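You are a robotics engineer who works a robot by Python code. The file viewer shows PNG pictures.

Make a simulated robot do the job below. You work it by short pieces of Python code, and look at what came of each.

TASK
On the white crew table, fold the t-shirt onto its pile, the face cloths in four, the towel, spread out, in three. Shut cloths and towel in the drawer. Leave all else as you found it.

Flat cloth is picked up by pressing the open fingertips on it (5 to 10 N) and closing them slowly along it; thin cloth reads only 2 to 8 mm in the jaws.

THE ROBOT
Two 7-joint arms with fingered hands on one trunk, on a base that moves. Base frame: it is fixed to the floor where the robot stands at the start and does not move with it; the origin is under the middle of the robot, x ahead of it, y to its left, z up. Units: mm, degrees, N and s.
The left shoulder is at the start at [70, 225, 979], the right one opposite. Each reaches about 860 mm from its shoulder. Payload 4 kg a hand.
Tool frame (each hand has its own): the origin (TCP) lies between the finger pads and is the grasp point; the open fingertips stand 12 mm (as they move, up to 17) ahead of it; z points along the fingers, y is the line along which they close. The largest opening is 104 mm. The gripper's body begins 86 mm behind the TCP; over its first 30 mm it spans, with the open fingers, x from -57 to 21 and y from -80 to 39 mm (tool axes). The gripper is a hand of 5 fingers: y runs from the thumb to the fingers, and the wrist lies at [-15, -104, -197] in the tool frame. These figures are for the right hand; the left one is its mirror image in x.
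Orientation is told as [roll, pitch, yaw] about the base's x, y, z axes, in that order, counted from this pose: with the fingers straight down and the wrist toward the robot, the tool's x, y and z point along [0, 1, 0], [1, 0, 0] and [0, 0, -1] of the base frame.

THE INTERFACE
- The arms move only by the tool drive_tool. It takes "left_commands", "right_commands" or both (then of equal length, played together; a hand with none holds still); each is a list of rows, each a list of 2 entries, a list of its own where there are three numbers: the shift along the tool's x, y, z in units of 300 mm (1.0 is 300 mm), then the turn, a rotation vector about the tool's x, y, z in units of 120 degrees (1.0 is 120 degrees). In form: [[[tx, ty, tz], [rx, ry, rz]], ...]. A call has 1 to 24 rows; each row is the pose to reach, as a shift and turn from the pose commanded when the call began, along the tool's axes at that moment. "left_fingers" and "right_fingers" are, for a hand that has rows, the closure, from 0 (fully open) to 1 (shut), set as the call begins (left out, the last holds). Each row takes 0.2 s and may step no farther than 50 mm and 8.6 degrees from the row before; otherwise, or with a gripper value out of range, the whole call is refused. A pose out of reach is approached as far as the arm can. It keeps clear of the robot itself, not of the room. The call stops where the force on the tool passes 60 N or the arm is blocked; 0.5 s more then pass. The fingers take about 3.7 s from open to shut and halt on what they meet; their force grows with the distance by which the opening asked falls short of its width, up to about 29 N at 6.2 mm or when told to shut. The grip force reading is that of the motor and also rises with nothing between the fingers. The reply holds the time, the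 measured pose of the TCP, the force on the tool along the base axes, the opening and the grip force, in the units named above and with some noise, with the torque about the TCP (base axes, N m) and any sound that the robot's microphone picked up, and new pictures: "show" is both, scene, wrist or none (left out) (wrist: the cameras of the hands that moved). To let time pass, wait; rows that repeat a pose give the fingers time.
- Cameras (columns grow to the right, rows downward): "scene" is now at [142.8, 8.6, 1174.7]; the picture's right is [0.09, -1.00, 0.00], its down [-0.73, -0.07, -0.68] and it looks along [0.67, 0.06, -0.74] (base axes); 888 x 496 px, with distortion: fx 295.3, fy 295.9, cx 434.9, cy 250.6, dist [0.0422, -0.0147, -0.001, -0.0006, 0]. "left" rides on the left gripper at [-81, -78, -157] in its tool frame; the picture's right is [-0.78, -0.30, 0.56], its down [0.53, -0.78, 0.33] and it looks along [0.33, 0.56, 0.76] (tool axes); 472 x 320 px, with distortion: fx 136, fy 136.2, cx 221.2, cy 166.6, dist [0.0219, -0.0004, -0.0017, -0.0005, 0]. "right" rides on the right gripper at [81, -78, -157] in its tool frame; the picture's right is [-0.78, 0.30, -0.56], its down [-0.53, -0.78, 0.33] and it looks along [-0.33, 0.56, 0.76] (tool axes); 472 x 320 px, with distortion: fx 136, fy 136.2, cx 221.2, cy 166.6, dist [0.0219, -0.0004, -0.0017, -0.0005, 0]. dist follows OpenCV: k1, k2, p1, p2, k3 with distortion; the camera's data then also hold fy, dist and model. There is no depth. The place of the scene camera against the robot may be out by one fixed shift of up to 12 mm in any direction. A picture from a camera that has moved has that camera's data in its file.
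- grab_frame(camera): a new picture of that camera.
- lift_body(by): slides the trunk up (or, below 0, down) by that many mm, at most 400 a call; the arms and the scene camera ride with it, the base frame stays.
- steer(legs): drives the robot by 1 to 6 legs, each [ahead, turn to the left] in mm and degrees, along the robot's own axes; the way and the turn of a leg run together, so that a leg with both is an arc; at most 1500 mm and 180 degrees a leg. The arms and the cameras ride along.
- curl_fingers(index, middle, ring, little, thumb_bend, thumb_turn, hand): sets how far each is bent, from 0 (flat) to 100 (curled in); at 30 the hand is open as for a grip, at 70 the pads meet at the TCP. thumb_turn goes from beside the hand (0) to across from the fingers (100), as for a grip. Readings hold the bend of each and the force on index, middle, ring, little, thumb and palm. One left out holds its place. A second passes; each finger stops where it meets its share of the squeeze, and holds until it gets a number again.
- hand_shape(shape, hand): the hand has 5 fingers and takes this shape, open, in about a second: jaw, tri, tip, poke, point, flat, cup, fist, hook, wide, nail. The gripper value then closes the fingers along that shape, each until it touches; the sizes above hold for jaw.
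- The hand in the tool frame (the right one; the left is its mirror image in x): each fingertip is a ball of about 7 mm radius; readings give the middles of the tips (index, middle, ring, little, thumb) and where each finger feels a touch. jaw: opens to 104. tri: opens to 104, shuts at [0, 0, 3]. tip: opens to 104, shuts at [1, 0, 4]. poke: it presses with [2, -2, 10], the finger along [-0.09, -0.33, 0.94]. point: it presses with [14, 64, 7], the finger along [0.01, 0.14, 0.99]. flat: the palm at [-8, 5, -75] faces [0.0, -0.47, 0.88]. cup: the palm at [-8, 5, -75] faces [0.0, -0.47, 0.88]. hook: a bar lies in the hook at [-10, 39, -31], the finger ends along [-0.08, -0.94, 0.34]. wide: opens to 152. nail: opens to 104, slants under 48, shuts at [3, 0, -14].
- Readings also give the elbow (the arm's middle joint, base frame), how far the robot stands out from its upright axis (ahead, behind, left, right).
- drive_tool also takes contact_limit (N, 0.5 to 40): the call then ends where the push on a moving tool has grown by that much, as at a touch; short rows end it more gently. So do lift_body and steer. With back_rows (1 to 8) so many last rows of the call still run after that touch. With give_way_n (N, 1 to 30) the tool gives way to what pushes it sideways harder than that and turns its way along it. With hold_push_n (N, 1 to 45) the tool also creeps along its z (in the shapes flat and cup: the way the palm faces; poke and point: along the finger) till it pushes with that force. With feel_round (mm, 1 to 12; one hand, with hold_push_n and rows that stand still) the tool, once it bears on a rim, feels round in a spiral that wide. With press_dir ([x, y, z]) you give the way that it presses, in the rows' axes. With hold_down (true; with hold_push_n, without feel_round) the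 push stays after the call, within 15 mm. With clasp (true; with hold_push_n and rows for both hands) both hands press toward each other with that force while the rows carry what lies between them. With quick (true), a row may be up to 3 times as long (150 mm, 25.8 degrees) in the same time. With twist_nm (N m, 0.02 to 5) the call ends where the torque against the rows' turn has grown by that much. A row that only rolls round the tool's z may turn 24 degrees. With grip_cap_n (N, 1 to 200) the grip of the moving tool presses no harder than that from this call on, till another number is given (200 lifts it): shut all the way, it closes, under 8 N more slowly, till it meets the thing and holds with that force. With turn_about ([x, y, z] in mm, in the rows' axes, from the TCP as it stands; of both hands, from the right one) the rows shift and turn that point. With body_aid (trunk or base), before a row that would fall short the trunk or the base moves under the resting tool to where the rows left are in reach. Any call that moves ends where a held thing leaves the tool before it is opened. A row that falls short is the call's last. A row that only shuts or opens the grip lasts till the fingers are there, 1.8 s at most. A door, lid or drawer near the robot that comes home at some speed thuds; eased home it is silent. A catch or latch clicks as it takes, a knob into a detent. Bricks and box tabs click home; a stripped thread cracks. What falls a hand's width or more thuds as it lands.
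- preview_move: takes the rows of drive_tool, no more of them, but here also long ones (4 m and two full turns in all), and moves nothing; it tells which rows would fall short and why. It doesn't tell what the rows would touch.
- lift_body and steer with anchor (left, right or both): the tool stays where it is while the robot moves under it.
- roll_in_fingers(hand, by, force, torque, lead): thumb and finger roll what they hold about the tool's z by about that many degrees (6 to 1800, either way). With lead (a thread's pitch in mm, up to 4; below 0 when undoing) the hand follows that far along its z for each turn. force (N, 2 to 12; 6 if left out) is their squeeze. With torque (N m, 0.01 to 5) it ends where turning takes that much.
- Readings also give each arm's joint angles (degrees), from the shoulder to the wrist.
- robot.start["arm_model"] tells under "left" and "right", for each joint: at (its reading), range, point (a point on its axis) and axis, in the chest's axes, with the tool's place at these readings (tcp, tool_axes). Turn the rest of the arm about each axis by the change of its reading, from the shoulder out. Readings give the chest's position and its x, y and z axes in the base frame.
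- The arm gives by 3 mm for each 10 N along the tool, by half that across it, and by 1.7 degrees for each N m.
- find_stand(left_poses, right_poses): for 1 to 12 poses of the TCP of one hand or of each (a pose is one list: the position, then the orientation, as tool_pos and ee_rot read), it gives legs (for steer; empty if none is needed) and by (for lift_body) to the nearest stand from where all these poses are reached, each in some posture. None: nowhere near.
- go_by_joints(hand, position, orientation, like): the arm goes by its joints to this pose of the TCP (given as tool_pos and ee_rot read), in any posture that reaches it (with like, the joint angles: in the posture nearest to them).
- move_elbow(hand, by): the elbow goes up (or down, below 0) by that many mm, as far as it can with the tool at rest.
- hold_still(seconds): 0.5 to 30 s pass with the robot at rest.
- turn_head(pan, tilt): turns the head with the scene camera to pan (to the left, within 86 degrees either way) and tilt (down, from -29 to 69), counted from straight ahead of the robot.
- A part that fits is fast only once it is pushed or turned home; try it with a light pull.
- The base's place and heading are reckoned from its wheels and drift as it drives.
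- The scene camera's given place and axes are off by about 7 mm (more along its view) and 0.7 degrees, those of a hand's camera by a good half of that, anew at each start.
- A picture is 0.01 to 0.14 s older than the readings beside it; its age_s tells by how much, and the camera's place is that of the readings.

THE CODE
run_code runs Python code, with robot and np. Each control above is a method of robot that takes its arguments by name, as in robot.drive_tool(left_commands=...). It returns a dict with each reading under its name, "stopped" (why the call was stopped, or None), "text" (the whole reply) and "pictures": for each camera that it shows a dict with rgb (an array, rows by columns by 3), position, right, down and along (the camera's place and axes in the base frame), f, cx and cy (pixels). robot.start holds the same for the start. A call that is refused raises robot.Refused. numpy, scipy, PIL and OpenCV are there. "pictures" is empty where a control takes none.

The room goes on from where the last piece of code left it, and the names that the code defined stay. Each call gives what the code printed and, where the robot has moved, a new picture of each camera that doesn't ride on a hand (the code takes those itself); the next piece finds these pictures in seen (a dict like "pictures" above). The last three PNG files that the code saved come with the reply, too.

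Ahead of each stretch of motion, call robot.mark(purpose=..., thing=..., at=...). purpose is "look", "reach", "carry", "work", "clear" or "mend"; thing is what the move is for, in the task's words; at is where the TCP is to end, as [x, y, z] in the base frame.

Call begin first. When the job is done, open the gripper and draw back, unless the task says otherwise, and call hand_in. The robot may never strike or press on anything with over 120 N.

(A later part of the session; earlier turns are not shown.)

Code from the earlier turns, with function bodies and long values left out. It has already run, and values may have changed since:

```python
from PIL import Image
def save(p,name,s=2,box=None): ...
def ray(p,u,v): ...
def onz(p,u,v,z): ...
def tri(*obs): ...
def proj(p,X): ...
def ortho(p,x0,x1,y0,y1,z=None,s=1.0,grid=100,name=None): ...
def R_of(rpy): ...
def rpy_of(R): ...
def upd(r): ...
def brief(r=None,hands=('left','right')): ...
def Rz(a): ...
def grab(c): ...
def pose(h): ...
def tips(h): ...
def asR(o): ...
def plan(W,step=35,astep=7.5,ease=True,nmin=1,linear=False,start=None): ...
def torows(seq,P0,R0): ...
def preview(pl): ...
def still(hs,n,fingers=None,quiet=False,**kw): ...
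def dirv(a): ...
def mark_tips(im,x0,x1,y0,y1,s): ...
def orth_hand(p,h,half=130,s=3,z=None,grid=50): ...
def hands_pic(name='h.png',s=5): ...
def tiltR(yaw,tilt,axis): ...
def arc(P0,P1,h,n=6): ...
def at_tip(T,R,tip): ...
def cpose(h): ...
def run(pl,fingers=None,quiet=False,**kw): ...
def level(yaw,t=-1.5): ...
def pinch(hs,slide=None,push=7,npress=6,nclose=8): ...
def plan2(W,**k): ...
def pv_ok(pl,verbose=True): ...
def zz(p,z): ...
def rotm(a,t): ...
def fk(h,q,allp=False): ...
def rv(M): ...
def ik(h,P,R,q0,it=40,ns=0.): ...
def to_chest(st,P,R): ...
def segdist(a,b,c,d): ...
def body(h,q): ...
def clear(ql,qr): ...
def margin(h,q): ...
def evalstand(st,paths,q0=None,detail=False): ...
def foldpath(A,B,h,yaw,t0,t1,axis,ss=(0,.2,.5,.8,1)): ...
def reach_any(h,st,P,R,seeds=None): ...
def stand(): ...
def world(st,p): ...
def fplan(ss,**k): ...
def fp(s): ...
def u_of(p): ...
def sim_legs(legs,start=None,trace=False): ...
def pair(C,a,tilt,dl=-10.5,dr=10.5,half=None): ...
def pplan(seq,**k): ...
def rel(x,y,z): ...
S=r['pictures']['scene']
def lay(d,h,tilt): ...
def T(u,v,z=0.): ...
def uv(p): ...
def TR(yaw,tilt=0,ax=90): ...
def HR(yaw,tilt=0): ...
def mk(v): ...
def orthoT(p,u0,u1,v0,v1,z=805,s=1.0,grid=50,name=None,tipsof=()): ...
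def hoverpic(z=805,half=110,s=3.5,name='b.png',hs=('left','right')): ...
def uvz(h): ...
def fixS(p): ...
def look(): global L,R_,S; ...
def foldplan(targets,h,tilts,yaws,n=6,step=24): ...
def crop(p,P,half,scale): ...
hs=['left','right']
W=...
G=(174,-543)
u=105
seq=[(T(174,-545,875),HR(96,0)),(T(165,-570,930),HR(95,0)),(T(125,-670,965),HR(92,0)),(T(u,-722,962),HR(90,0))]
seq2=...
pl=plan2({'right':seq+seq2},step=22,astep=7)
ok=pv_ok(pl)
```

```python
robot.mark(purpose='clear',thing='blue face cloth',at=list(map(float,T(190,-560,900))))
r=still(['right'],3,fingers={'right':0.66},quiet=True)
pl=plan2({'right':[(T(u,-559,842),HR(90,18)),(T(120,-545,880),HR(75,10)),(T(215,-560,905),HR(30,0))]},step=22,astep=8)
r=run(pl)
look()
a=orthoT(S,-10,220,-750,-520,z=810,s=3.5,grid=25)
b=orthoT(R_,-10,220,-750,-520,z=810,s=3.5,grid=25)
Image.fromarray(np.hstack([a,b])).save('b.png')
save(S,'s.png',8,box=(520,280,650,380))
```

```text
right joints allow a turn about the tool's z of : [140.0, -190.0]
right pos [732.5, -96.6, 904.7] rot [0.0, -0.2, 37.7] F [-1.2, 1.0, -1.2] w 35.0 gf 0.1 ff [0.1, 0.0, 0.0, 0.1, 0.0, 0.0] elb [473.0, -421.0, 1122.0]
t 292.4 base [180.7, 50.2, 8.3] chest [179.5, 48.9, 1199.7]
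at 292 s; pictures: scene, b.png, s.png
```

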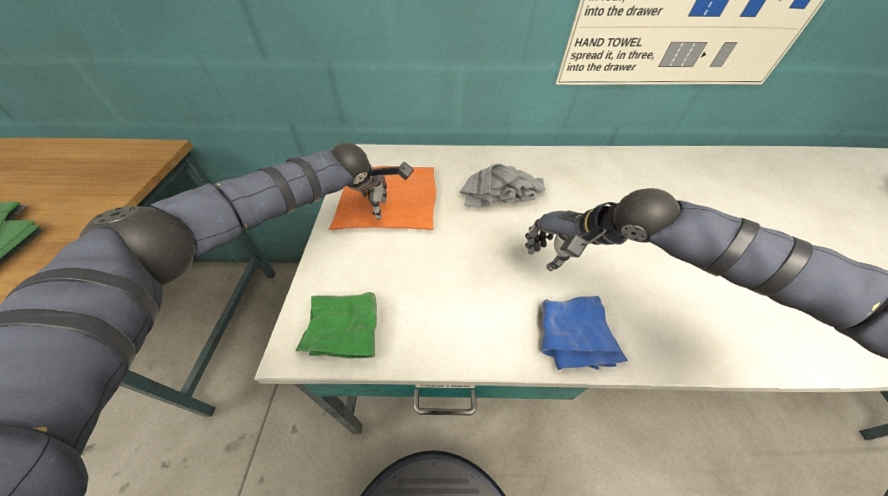

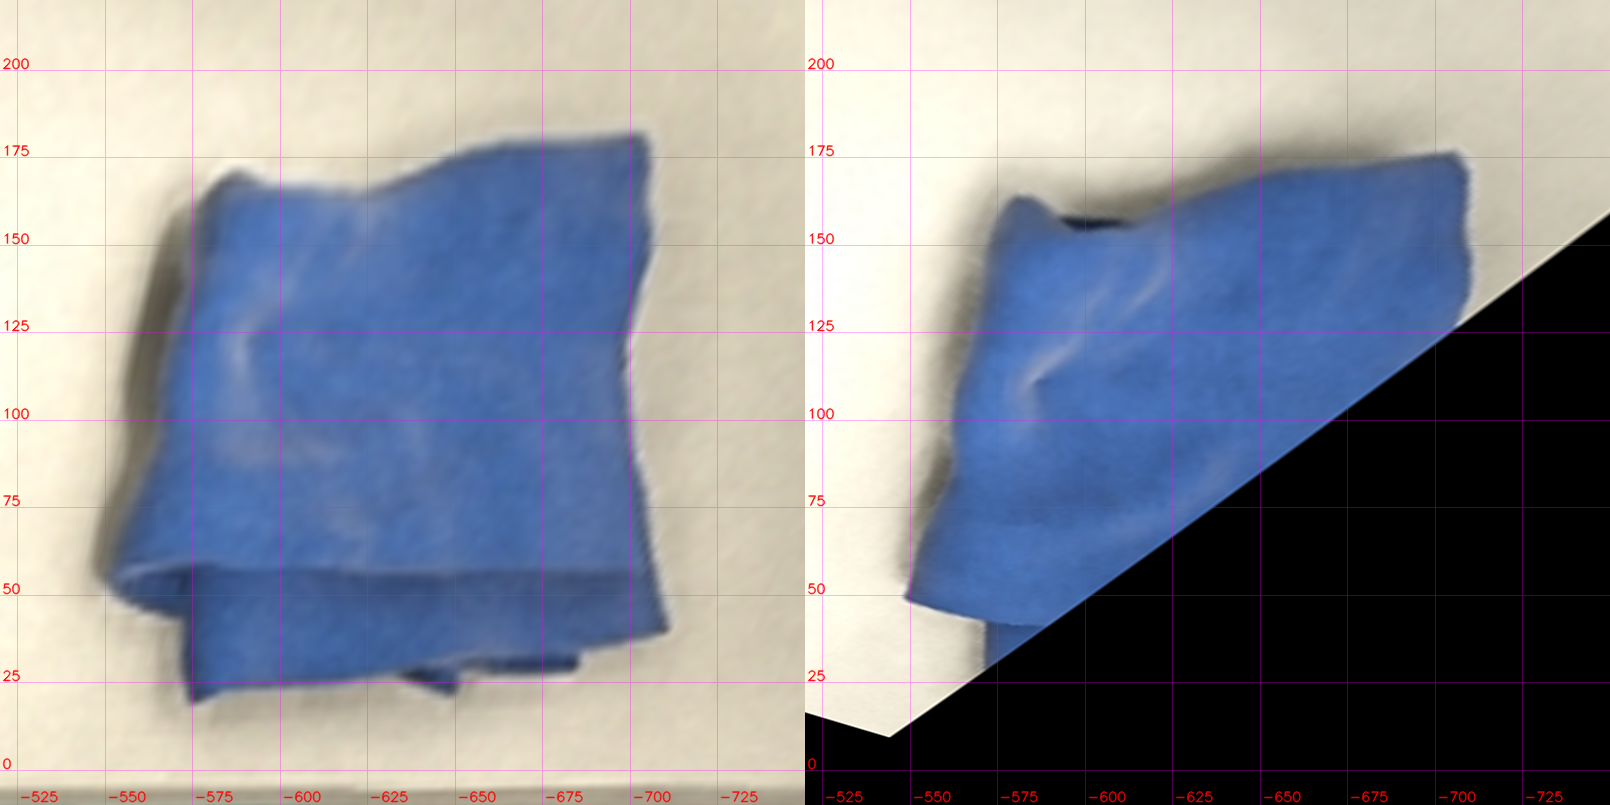

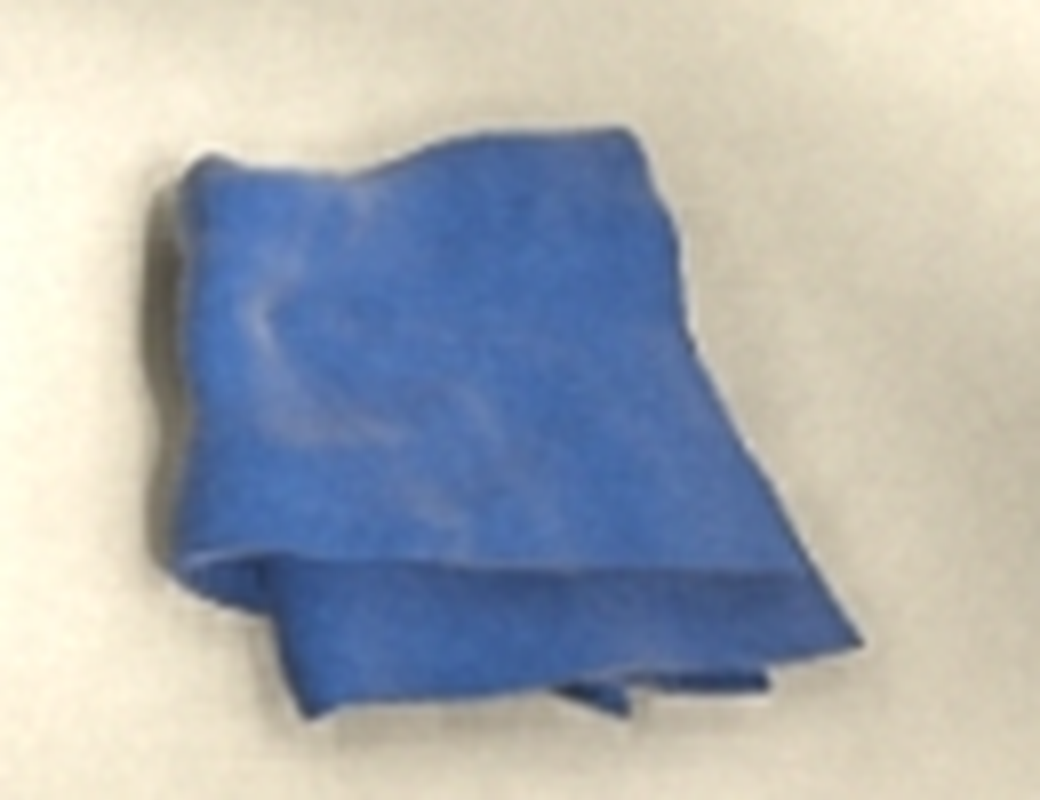

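```python
robot.mark(purpose='reach',thing='orange face cloth',at=list(map(float,T(425,-190,815))))
pl=plan2({'left':[(T(424,-190,840),HR(0,0)),(T(425,-190,820),HR(0,0))]},step=16)
ok=pv_ok(pl)
if ok:
    r=run(pl,quiet=True)
    r=still(['left'],4,hold_push_n=4)
    z=pose('left')[0][2]
    robot.mark(purpose='work',thing='orange face cloth',at=list(map(float,T(270,-212,815))))
    P,R=cpose('left')
    pl=plan2({'left':[(T(270,-212,P[2]),HR(0,0))]},step=16)
    r=run(pl,hold_push_n=4)
    look()
    a=orthoT(S,180,580,-440,-20,z=804,s=2.0,grid=25)
    b=orthoT(L,180,580,-440,-20,z=804,s=2.0,grid=25)
    Image.fromarray(np.hstack([a,b])).save('b.png')
```

```text
left_mean force : [0.31, -1.0, 0.61]
   right_mean force : [-1.61, 1.55, -1.53]
   left joints allow a turn about the tool's z of : [40.0, -50.0]
left pos [892.4, 297.6, 815.1] rot [0.0, 0.0, 7.5] F [0.7, -0.8, 2.3] w 46.0 gf 0.1 ff [0.0, 0.0, 0.0, 0.1, 0.0, 0.0] elb [504.0, 401.0, 1090.0]
t 294.8 base [180.8, 50.2, 8.3] chest [179.0, 48.7, 1199.7]
   left joints allow a turn about the tool's z of : [140.0, -140.0]
left pos [742.7, 255.6, 814.4] rot [0.0, -0.3, 7.5] F [0.5, 0.3, 5.1] w 45.1 gf 0.1 ff [0.0, 0.0, 0.0, 0.0, 0.1, 0.0] elb [438.0, 489.0, 1069.0]
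t 297.5 base [180.8, 50.2, 8.3] chest [178.9, 48.6, 1199.7]
at 297 s; pictures: scene, b.png
```

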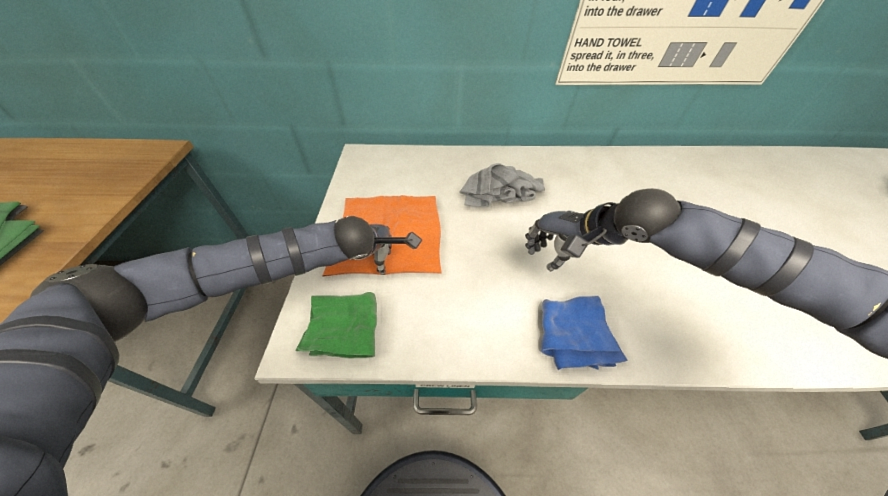

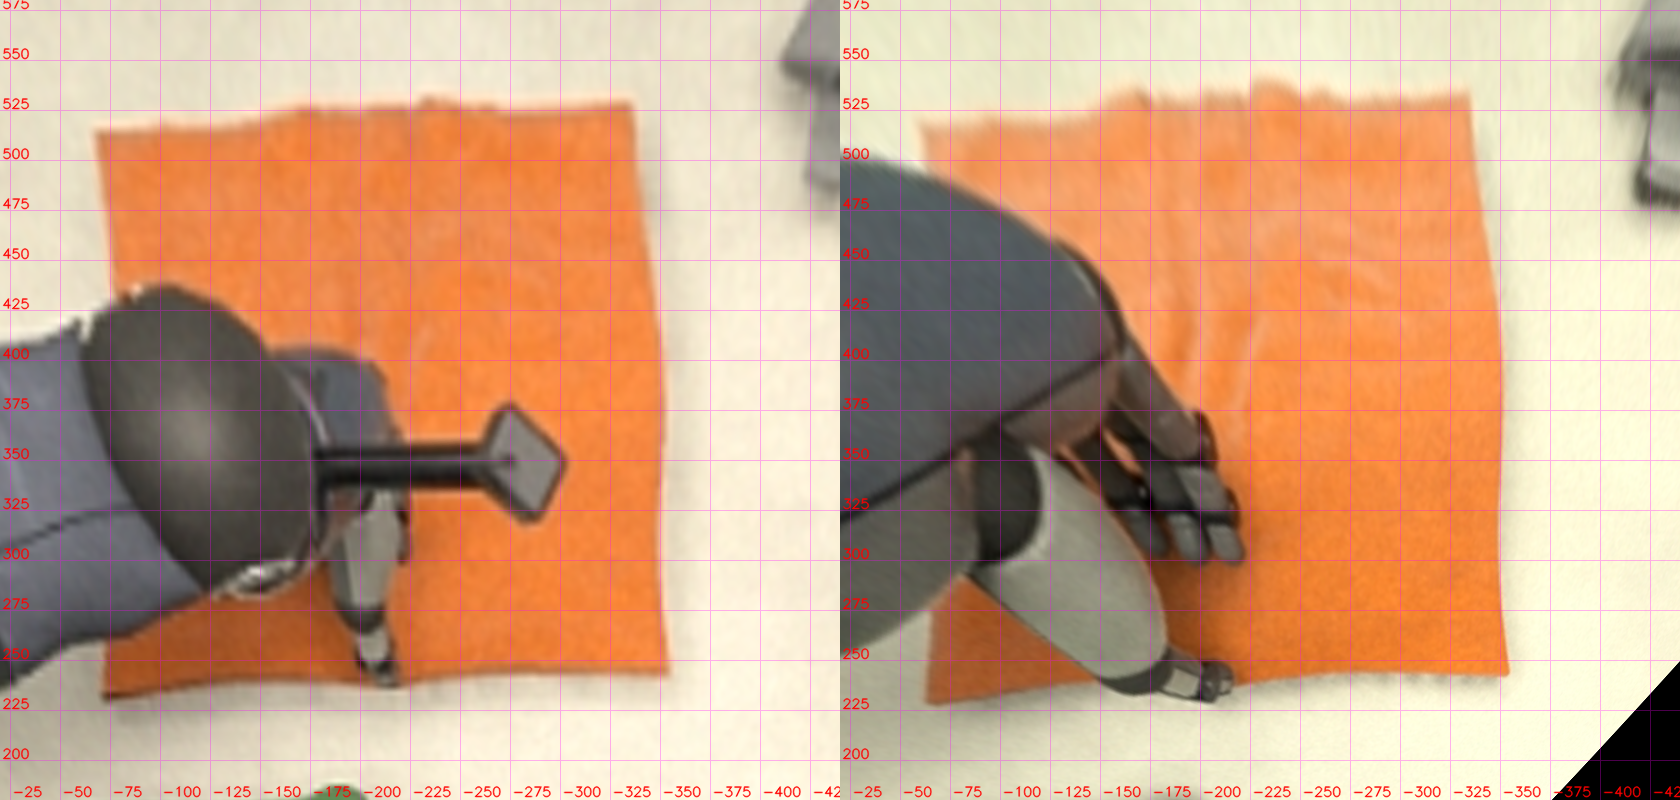

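```python
GL=(372,-100);GR=(383,-329)
W={'left':[(T(285,-200,850),HR(0,0)),(T(355,-115,862),HR(2,0)),(T(*GL,842),HR(2.5,0)),(T(*GL,822),HR(2.5,0))],
   'right':[(T(270,-490,900),HR(20,0)),(T(365,-355,868),HR(5,0)),(T(*GR,842),HR(2.5,0)),(T(*GR,822),HR(2.5,0))]}
pl=plan2(W,step=24,astep=7)
ok=pv_ok(pl); print(len(pl['left']),ok)
if ok:
    robot.mark(purpose='reach',thing='orange face cloth',at=list(map(float,T(*GL,815))))
    r=run(pl,fingers={'left':0.52,'right':0.52})
    look()
    a=orthoT(S,200,560,-400,-30,z=804,s=1.6,grid=25,tipsof=hs)
    b=orthoT(L,200,560,-400,-30,z=804,s=1.6,grid=25,tipsof=hs)
    c=orthoT(R_,200,560,-400,-30,z=804,s=1.6,grid=25,tipsof=hs)
    Image.fromarray(np.hstack([a,b,c])).save('b.png')
```

```text
15 True
   left joints allow a turn about the tool's z of : [70.0, -80.0]
   right joints allow a turn about the tool's z of : [40.0, -60.0]
left pos [826.7, 380.8, 818.0] rot [-0.2, 0.4, 9.9] F [-0.8, -1.3, -1.1] w 50.6 gf 0.0 ff [0.1, 0.0, 0.1, 0.0, 0.0, 0.0] elb [443.0, 494.0, 1087.0]
right pos [870.0, 154.7, 821.4] rot [-0.1, 0.1, 9.7] F [-1.3, 0.1, -0.8] w 49.0 gf 0.0 ff [0.1, 0.0, 0.0, 0.0, 0.1, 0.0] elb [578.0, -118.0, 1063.0]
t 301.0 base [180.7, 50.2, 8.3] chest [179.4, 49.2, 1199.4]
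at 301 s; pictures: scene, b.png
```

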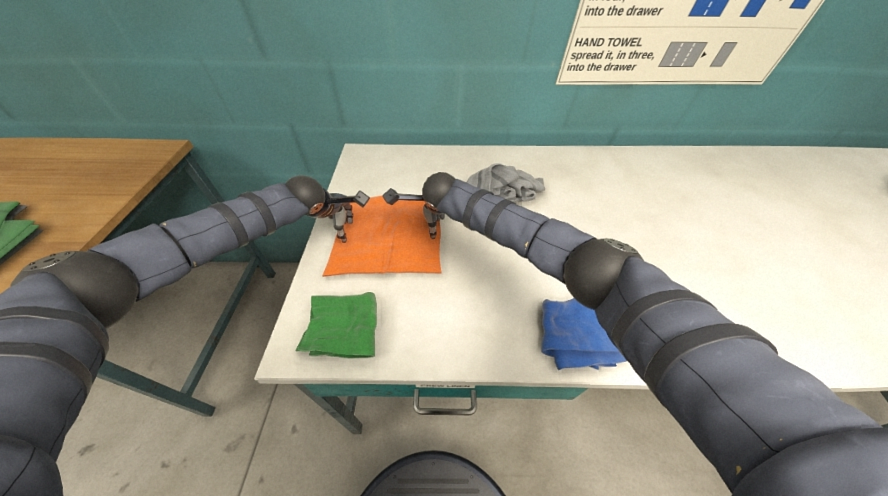

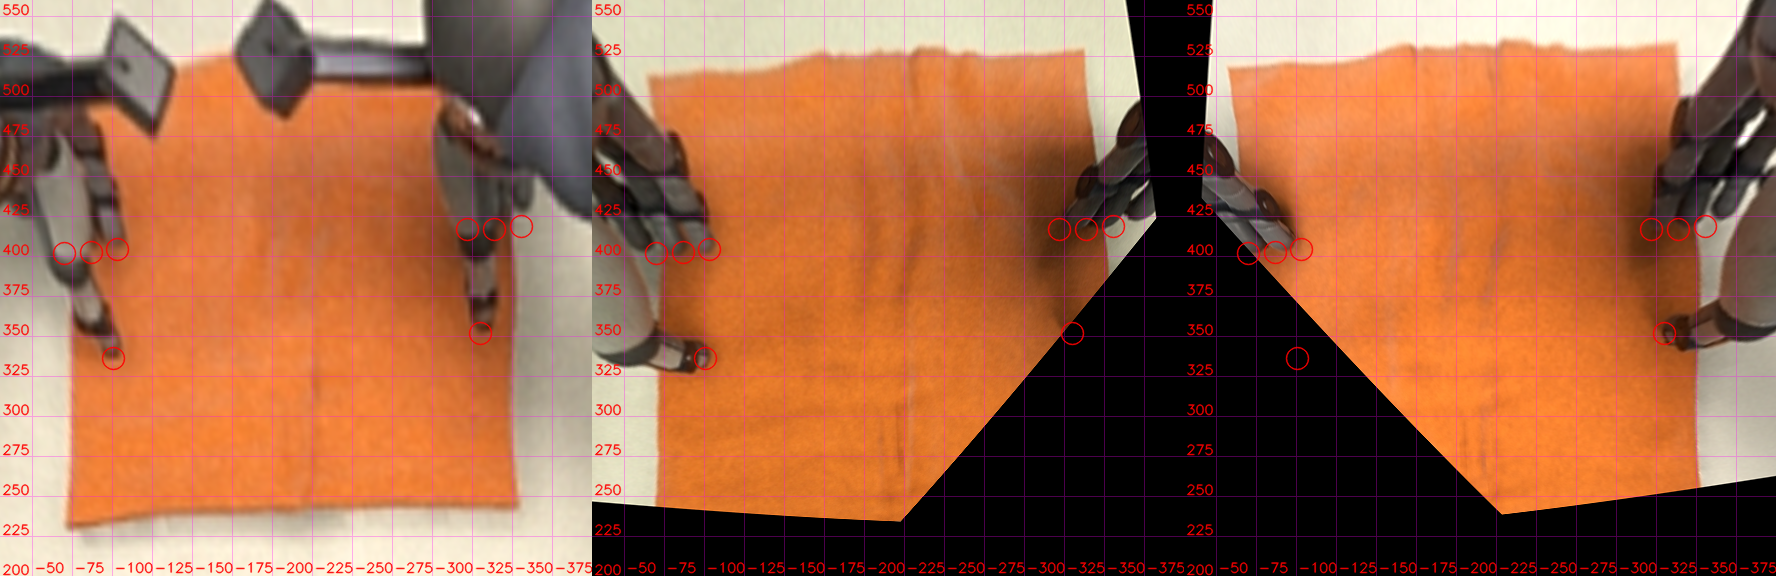

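```python
r=pinch(hs,push=7,nclose=10)
def both(seq,yaw=2.5):
    return {'left':[(T(GL[0]+du,GL[1]+dv+1,z),HR(yaw,t)) for du,dv,z,t in seq],'right':[(T(GR[0]+du,GR[1]+dv-1,z),HR(yaw,t)) for du,dv,z,t in seq]}
seq=[(-5,0,870,0),(-45,-20,925,3),(-165,-110,955,8)]
seq2=[(-172,-115,940,9),(-144,-115,910,11),(-100,-115,872,14),(-56,-115,843,18),(-24,-115,826,22)]
pl=plan2(both(seq+seq2),step=22,astep=7)
ok=pv_ok(pl); print(len(pl['left']),ok)
if ok:
    robot.mark(purpose='work',thing='orange face cloth',at=list(map(float,T(GL[0]-24,GL[1]-115,826))))
    r=run(plan2(both(seq),step=20,astep=7))
    look()
    save(S,'s.png',4,box=(300,160,580,360))
    hands_pic()
```

```text
pressed {'left': ([826.3, 380.6, 814.0], [0.2, 0.1, 6.9], 49.9), 'right': ([869.9, 154.8, 813.9], [0.8, 0.4, 6.9], 49.7)}
   left_mean force : [-0.49, 0.0, 6.98]
   right_mean force : [-2.67, -0.26, 6.95]
   left joints allow a turn about the tool's z of : [70.0, -80.0]
   right joints allow a turn about the tool's z of : [40.0, -60.0]
left pos [825.8, 379.5, 815.3] rot [-0.4, 0.0, 9.9] F [-0.3, 0.0, 6.9] w 0.0 gf 28.5 ff [0.0, 0.0, 0.1, 0.0, 0.1, 0.0] elb [443.0, 493.0, 1084.0]
right pos [869.0, 154.9, 814.6] rot [0.0, -0.1, 9.8] F [-2.8, -0.2, 7.1] w 0.0 gf 28.9 ff [0.0, 0.1, 0.0, 0.0, 0.0, 0.0] elb [576.0, -115.0, 1059.0]
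t 307.2 base [180.8, 50.2, 8.3] chest [177.0, 48.3, 1199.4]
24 True
   left joints allow a turn about the tool's z of : [210.0, -120.0]
   right joints allow a turn about the tool's z of : [140.0, -210.0]
left pos [680.1, 251.5, 954.7] rot [0.5, 8.4, 10.4] F [1.0, 0.1, -0.5] w 0.0 gf 28.3 ff [0.0, 0.0, 0.0, 0.1, 0.0, 0.0] elb [442.0, 515.0, 1139.0]
right pos [720.3, 23.1, 955.6] rot [0.1, 8.2, 9.7] F [1.5, 1.3, -1.8] w 0.0 gf 28.7 ff [0.0, 0.1, 0.0, 0.0, 0.0, 0.1] elb [564.0, -295.0, 1092.0]
t 310.9 base [180.8, 50.2, 8.3] chest [179.4, 49.1, 1200.9]
at 312 s; pictures: scene, s.png, h.png
```

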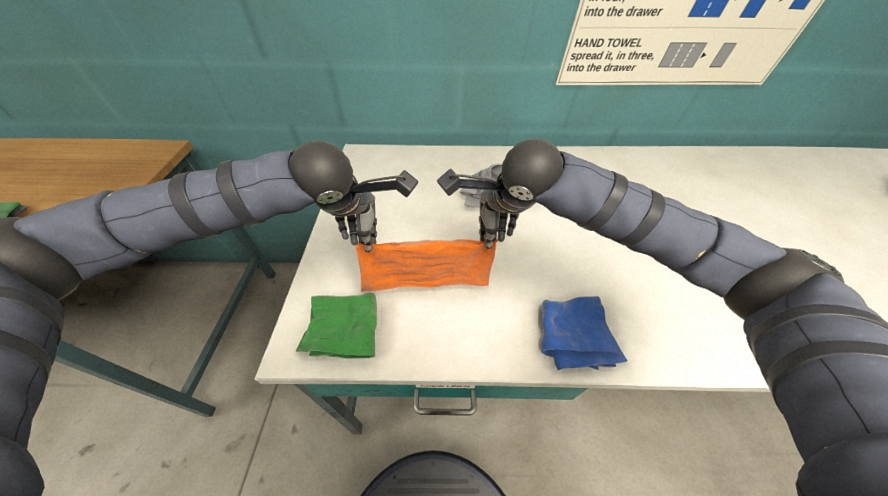

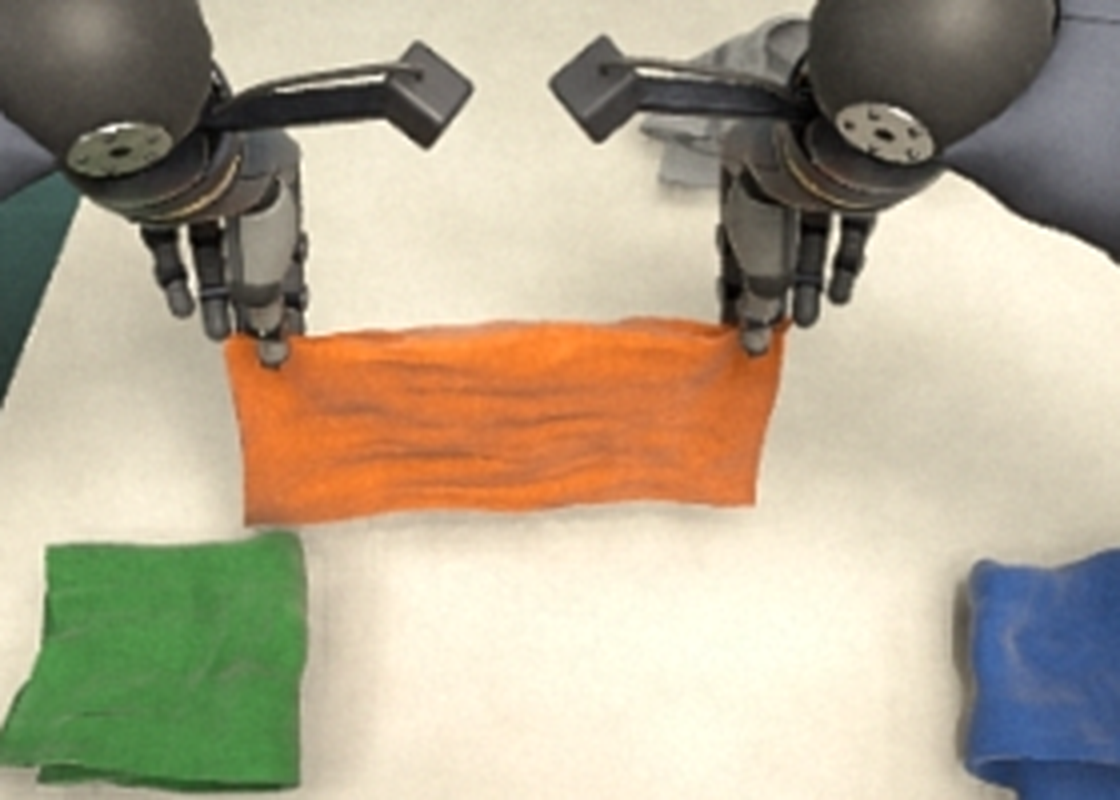

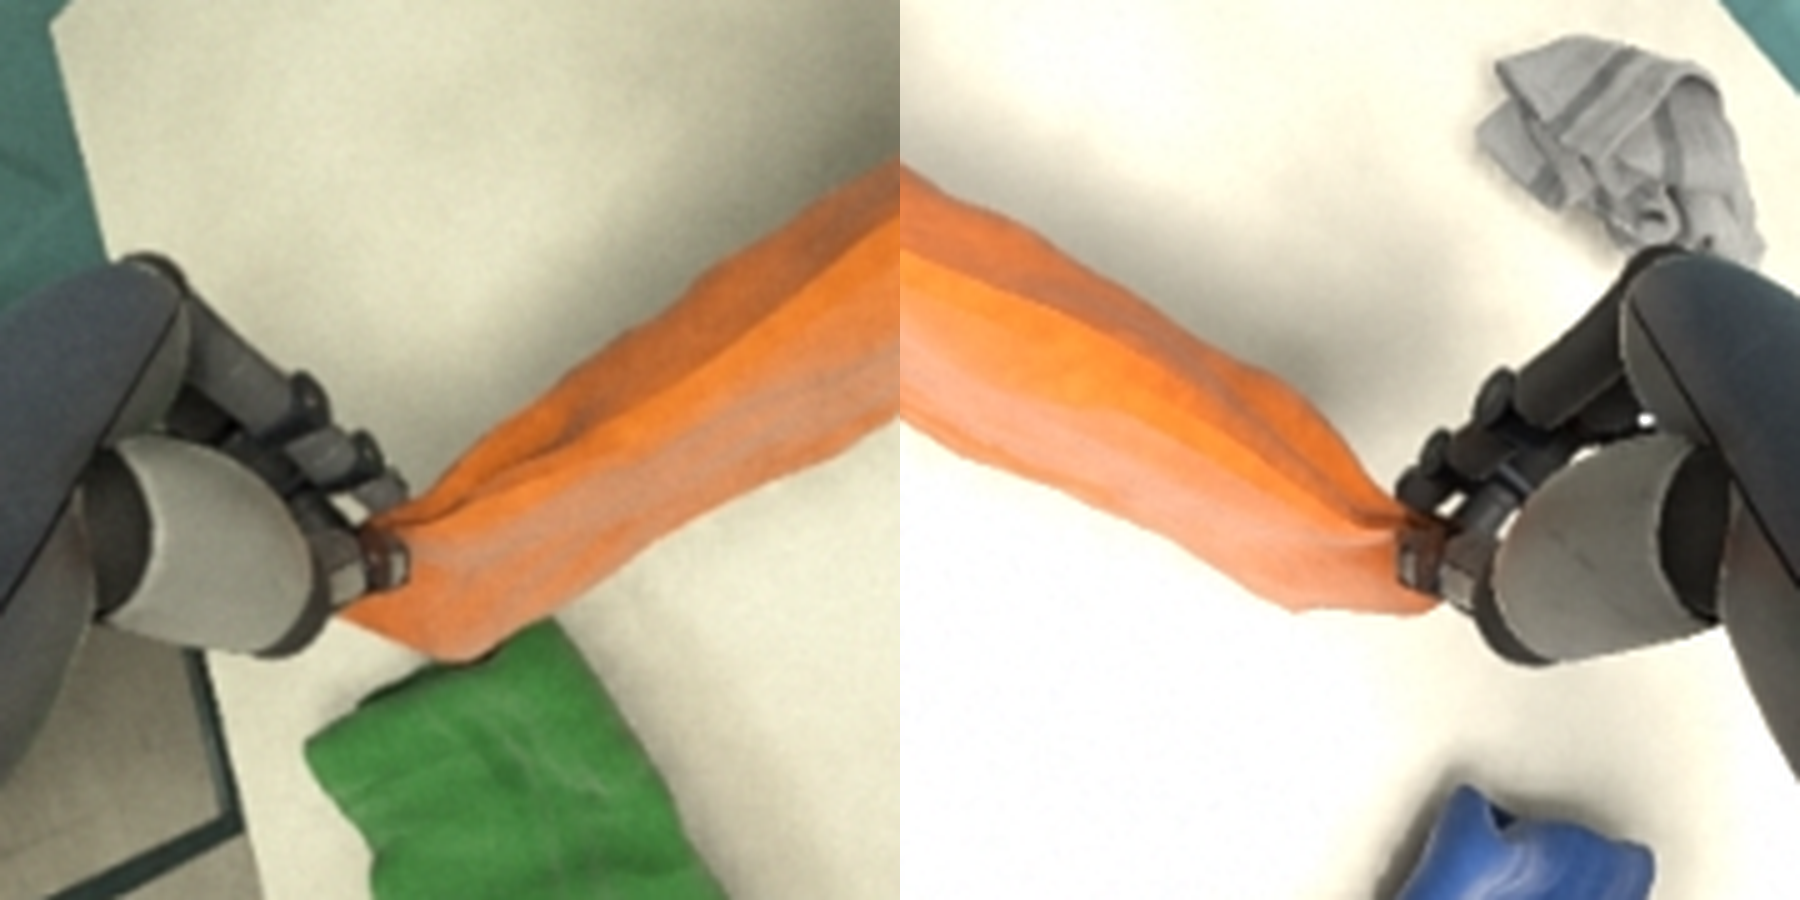

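```python
seq2=[(-166,-135,938,9),(-138,-140,908,11),(-96,-140,872,14),(-52,-140,843,18),(-16,-140,823,22)]
pl=plan2(both(seq2),step=18,astep=7)
r=run(pl)
look()
a=orthoT(S,190,420,-530,-180,z=806,s=2.4,grid=25)
b=orthoT(L,190,420,-530,-180,z=806,s=2.4,grid=25)
Image.fromarray(np.hstack([a,b])).save('b.png')
```

```text
left joints allow a turn about the tool's z of : [40.0, -30.0]
   right joints allow a turn about the tool's z of : [40.0, -30.0]
left pos [829.8, 239.1, 823.6] rot [-0.4, 21.7, 9.4] F [-0.4, -1.2, 0.1] w 0.0 gf 28.9 ff [0.0, 0.0, 0.1, 0.1, 0.0, 0.0] elb [519.0, 365.0, 1097.0]
right pos [871.1, 13.8, 823.4] rot [0.0, 22.3, 10.4] F [-0.7, 1.1, -0.6] w 0.0 gf 28.6 ff [0.0, 0.0, 0.0, 0.1, 0.0, 0.0] elb [590.0, -167.0, 1083.0]
t 316.1 base [180.7, 50.2, 8.3] chest [179.1, 49.1, 1199.6]
at 316 s; pictures: scene, b.png
```

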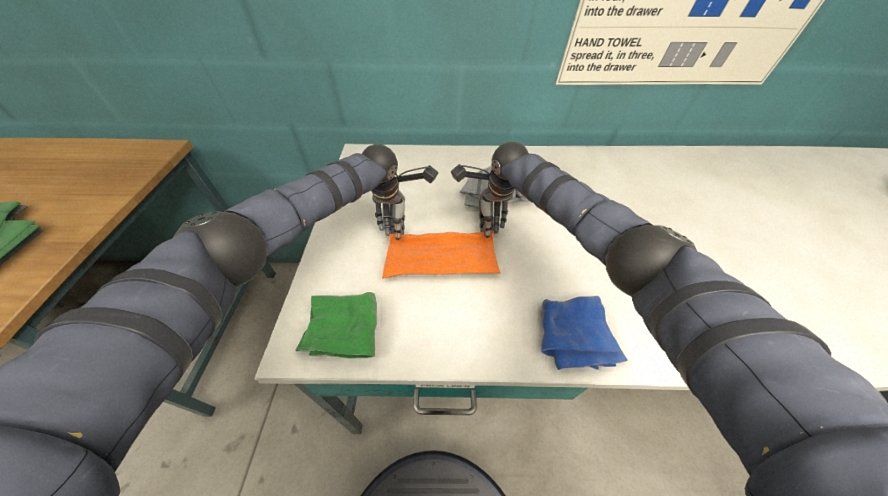

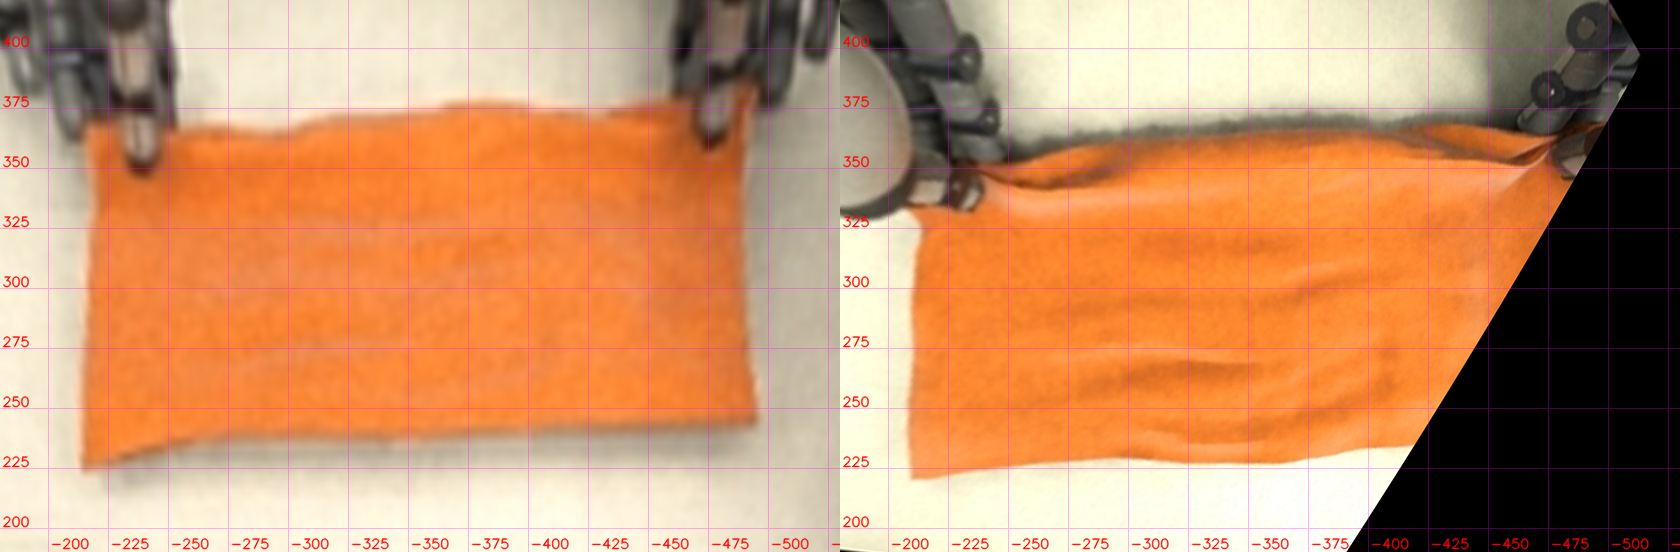

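```python
W={'left':[(T(366,-239,840),HR(2,18)),(T(365,-243,878),HR(-10,8)),(T(335,-295,890),HR(-50,0)),(T(298,-350,868),HR(-87,0))],
   'right':[(T(377,-470,840),HR(2,18)),(T(368,-490,885),HR(6,8)),(T(310,-560,900),HR(25,0)),(T(245,-620,900),HR(45,0))]}
robot.mark(purpose='clear',thing='orange face cloth',at=list(map(float,T(298,-350,868))))
r=still(hs,3,fingers={'left':0.5,'right':0.56},quiet=True)
pl=plan2(W,step=24,astep=8)
ok=pv_ok(pl); print(len(pl['left']),ok)
if ok:
    r=run(pl)
    look()
    a=orthoT(S,190,420,-520,-190,z=806,s=2.6,grid=25)
    b=orthoT(L,190,420,-520,-190,z=806,s=2.6,grid=25,tipsof=('left',))
    Image.fromarray(np.hstack([a,b])).save('b.png')
    save(R_,'r.png',3); save(L,'l.png',3)
```

```text
14 True
   left joints allow a turn about the tool's z of : [30.0, -160.0]
   right joints allow a turn about the tool's z of : [170.0, -150.0]
left pos [787.6, 122.2, 867.9] rot [-0.3, 0.0, -79.4] F [-0.3, -1.2, -0.6] w 52.0 gf 0.0 ff [0.1, 0.0, 0.0, 0.1, 0.1, 0.1] elb [511.0, 375.0, 1084.0]
right pos [769.4, -151.1, 899.6] rot [-0.4, -0.2, 52.0] F [0.9, 0.6, -1.0] w 46.0 gf 0.0 ff [0.0, 0.0, 0.0, 0.0, 0.0, 0.0] elb [464.0, -424.0, 1110.0]
t 321.0 base [180.8, 50.2, 8.3] chest [179.4, 48.9, 1200.0]
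at 321 s; pictures: scene, b.png, r.png, l.png
```

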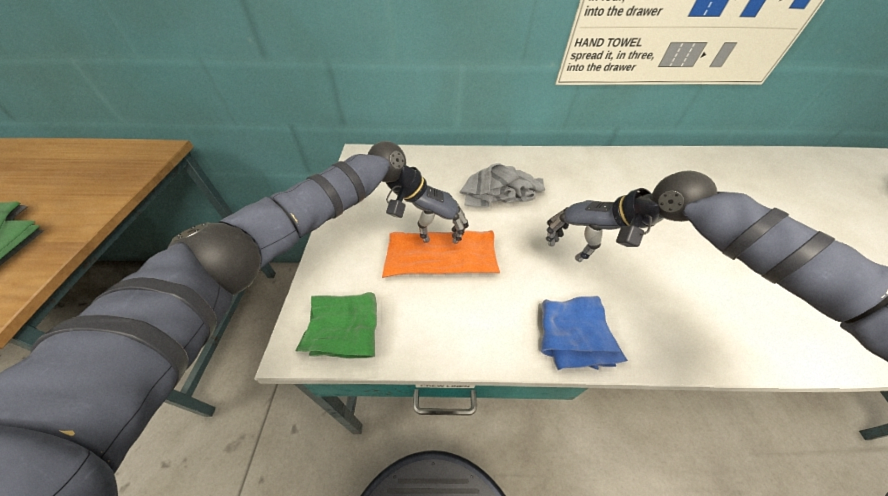

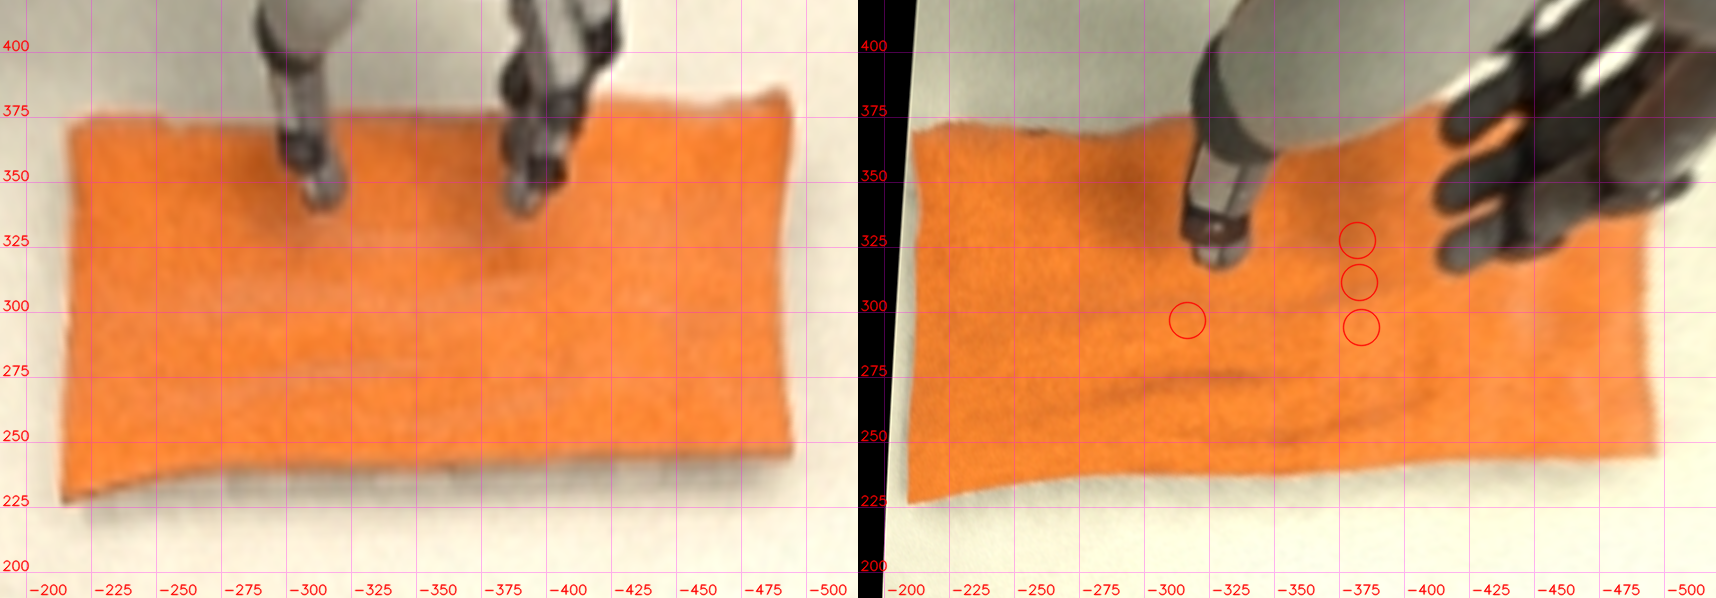

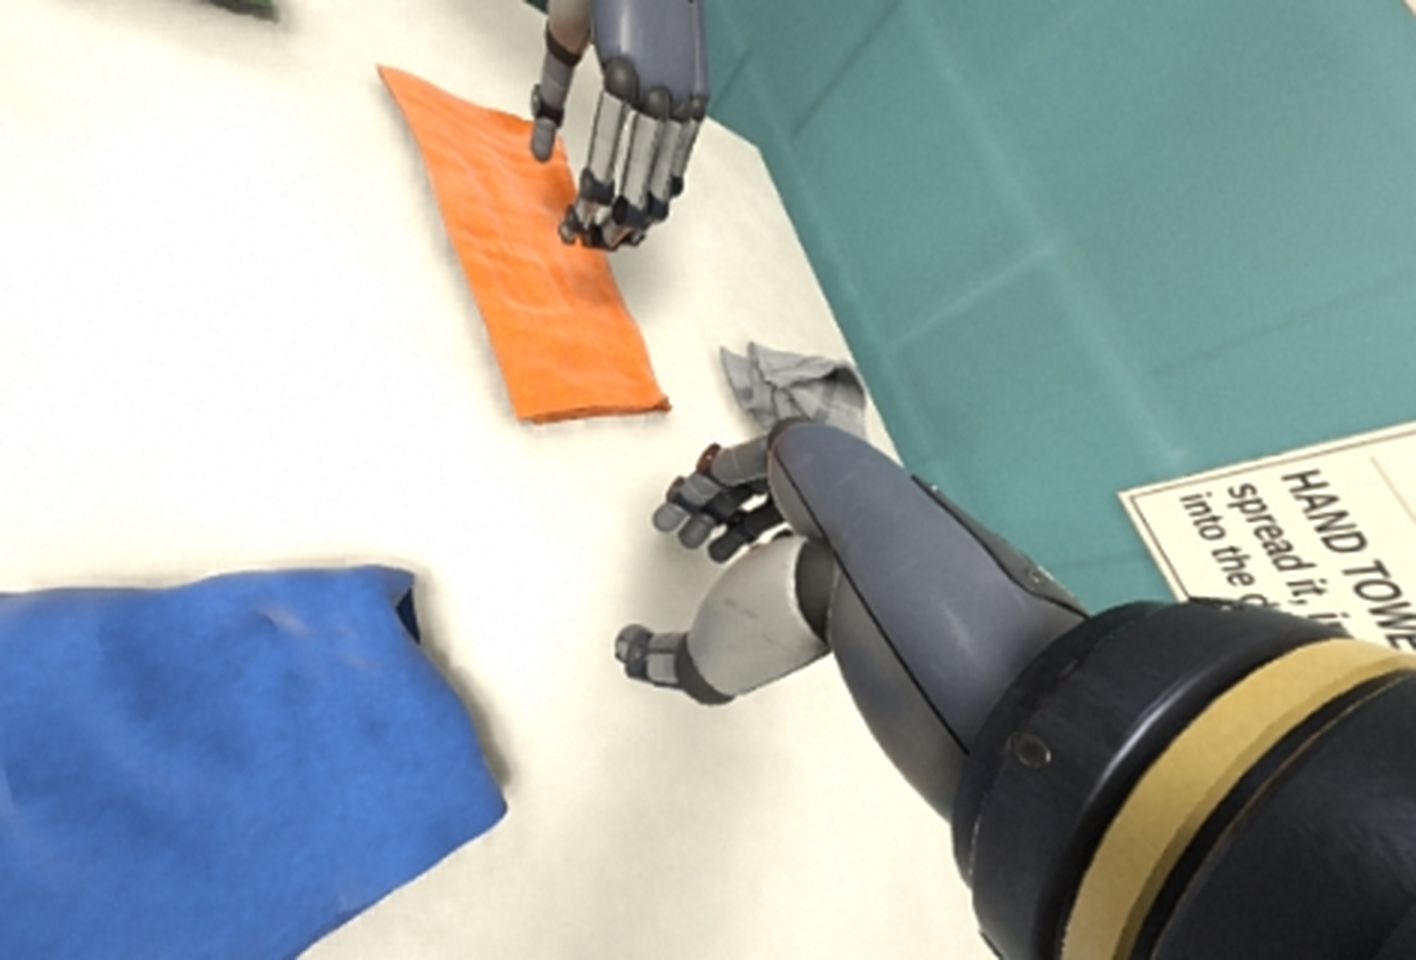

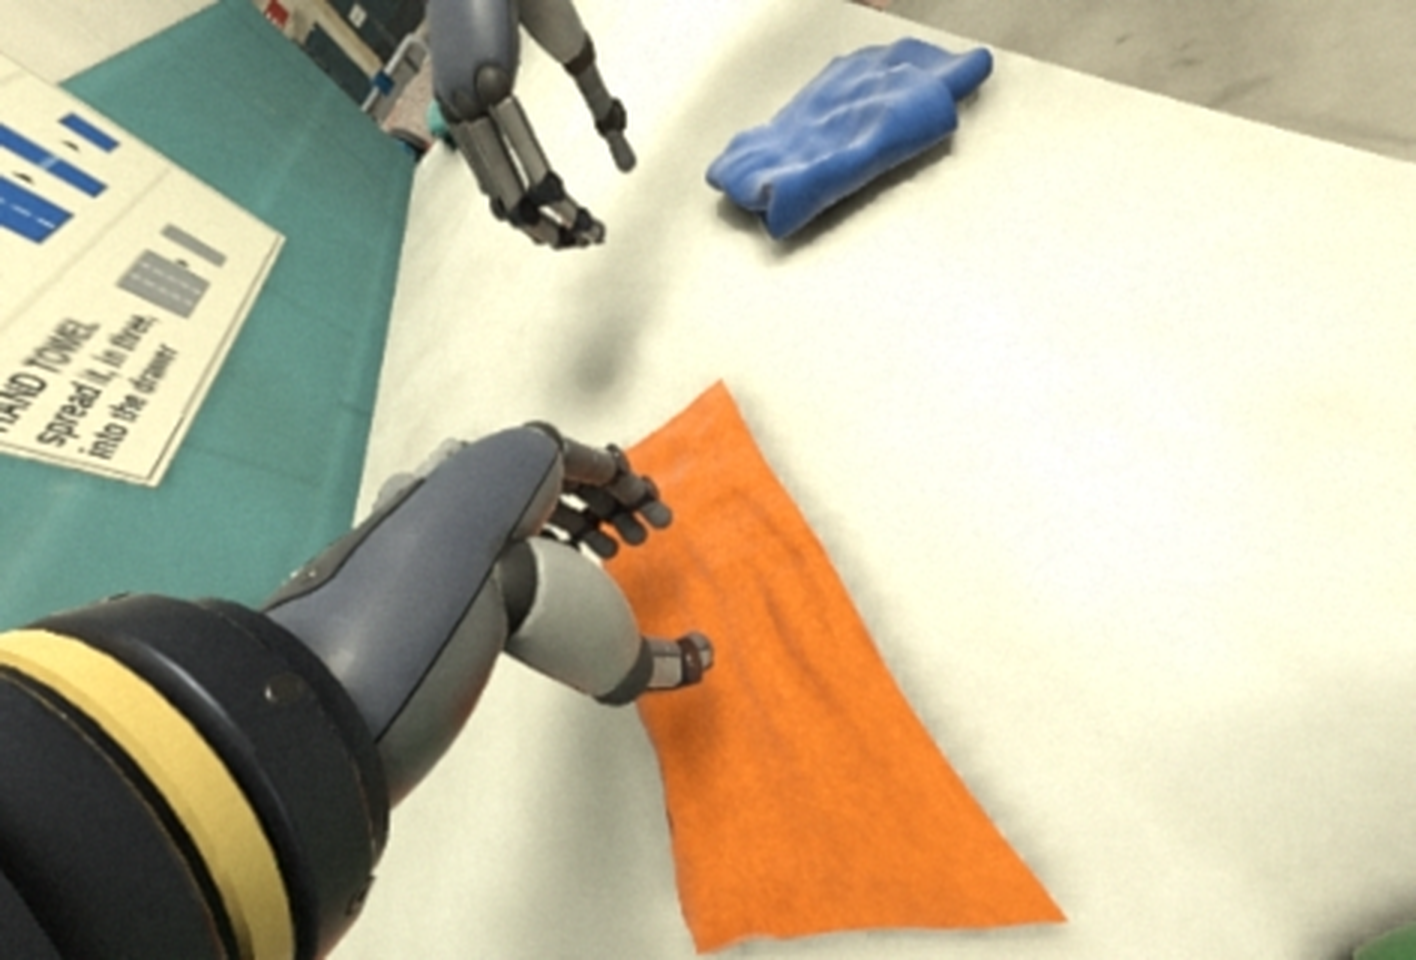

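```python
G=(299,-344)
robot.mark(purpose='reach',thing='orange face cloth',at=list(map(float,T(*G,816))))
pl=plan2({'left':[(T(*G,845),HR(-88,0)),(T(*G,823),HR(-88,0))]},step=15)
r=run(pl,fingers={'left':0.52})
r=pinch(['left'],push=9,nclose=10)
u=108
robot.mark(purpose='work',thing='orange face cloth',at=list(map(float,T(u,-452,828))))
r=run(plan2({'left':[(T(297,-344,872),HR(-88,0))]},step=15))
look()
save(S,'s.png',6,box=(350,180,540,300))
save(R_,'r.png',6,box=(90,0,290,170))
```

```text
left joints allow a turn about the tool's z of : [20.0, -160.0]
left pos [787.4, 129.6, 823.0] rot [-0.3, 0.0, -80.2] F [0.4, -0.1, 0.1] w 50.8 gf 0.1 ff [0.1, 0.0, 0.0, 0.0, 0.0, 0.1] elb [507.0, 366.0, 1068.0]
t 322.2 base [180.8, 50.2, 8.3] chest [179.5, 48.7, 1199.6]
pressed {'left': ([787.6, 129.0, 816.3], [-1.8, 1.1, 10.0], 49.5)}
   left_mean force : [-0.78, 0.19, 8.94]
   right_mean force : [0.3, 0.7, -0.89]
   left joints allow a turn about the tool's z of : [20.0, -160.0]
left pos [787.8, 128.2, 816.9] rot [-0.1, -0.2, -80.2] F [-1.2, 0.4, 9.7] w 0.0 gf 29.1 ff [0.0, 0.1, 0.1, 0.1, 0.1, 0.0] elb [507.0, 361.0, 1065.0]
t 328.3 base [180.7, 50.2, 8.3] chest [177.8, 48.6, 1199.7]
   left joints allow a turn about the tool's z of : [30.0, -170.0]
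left pos [785.3, 129.8, 873.7] rot [0.2, 0.0, -80.6] F [1.2, -0.8, -2.0] w 0.0 gf 29.3 ff [0.0, 0.0, 0.0, 0.0, 0.1, 0.1] elb [509.0, 383.0, 1086.0]
t 329.9 base [180.8, 50.2, 8.3] chest [179.5, 48.7, 1199.6]
at 330 s; pictures: scene, s.png, r.png
```

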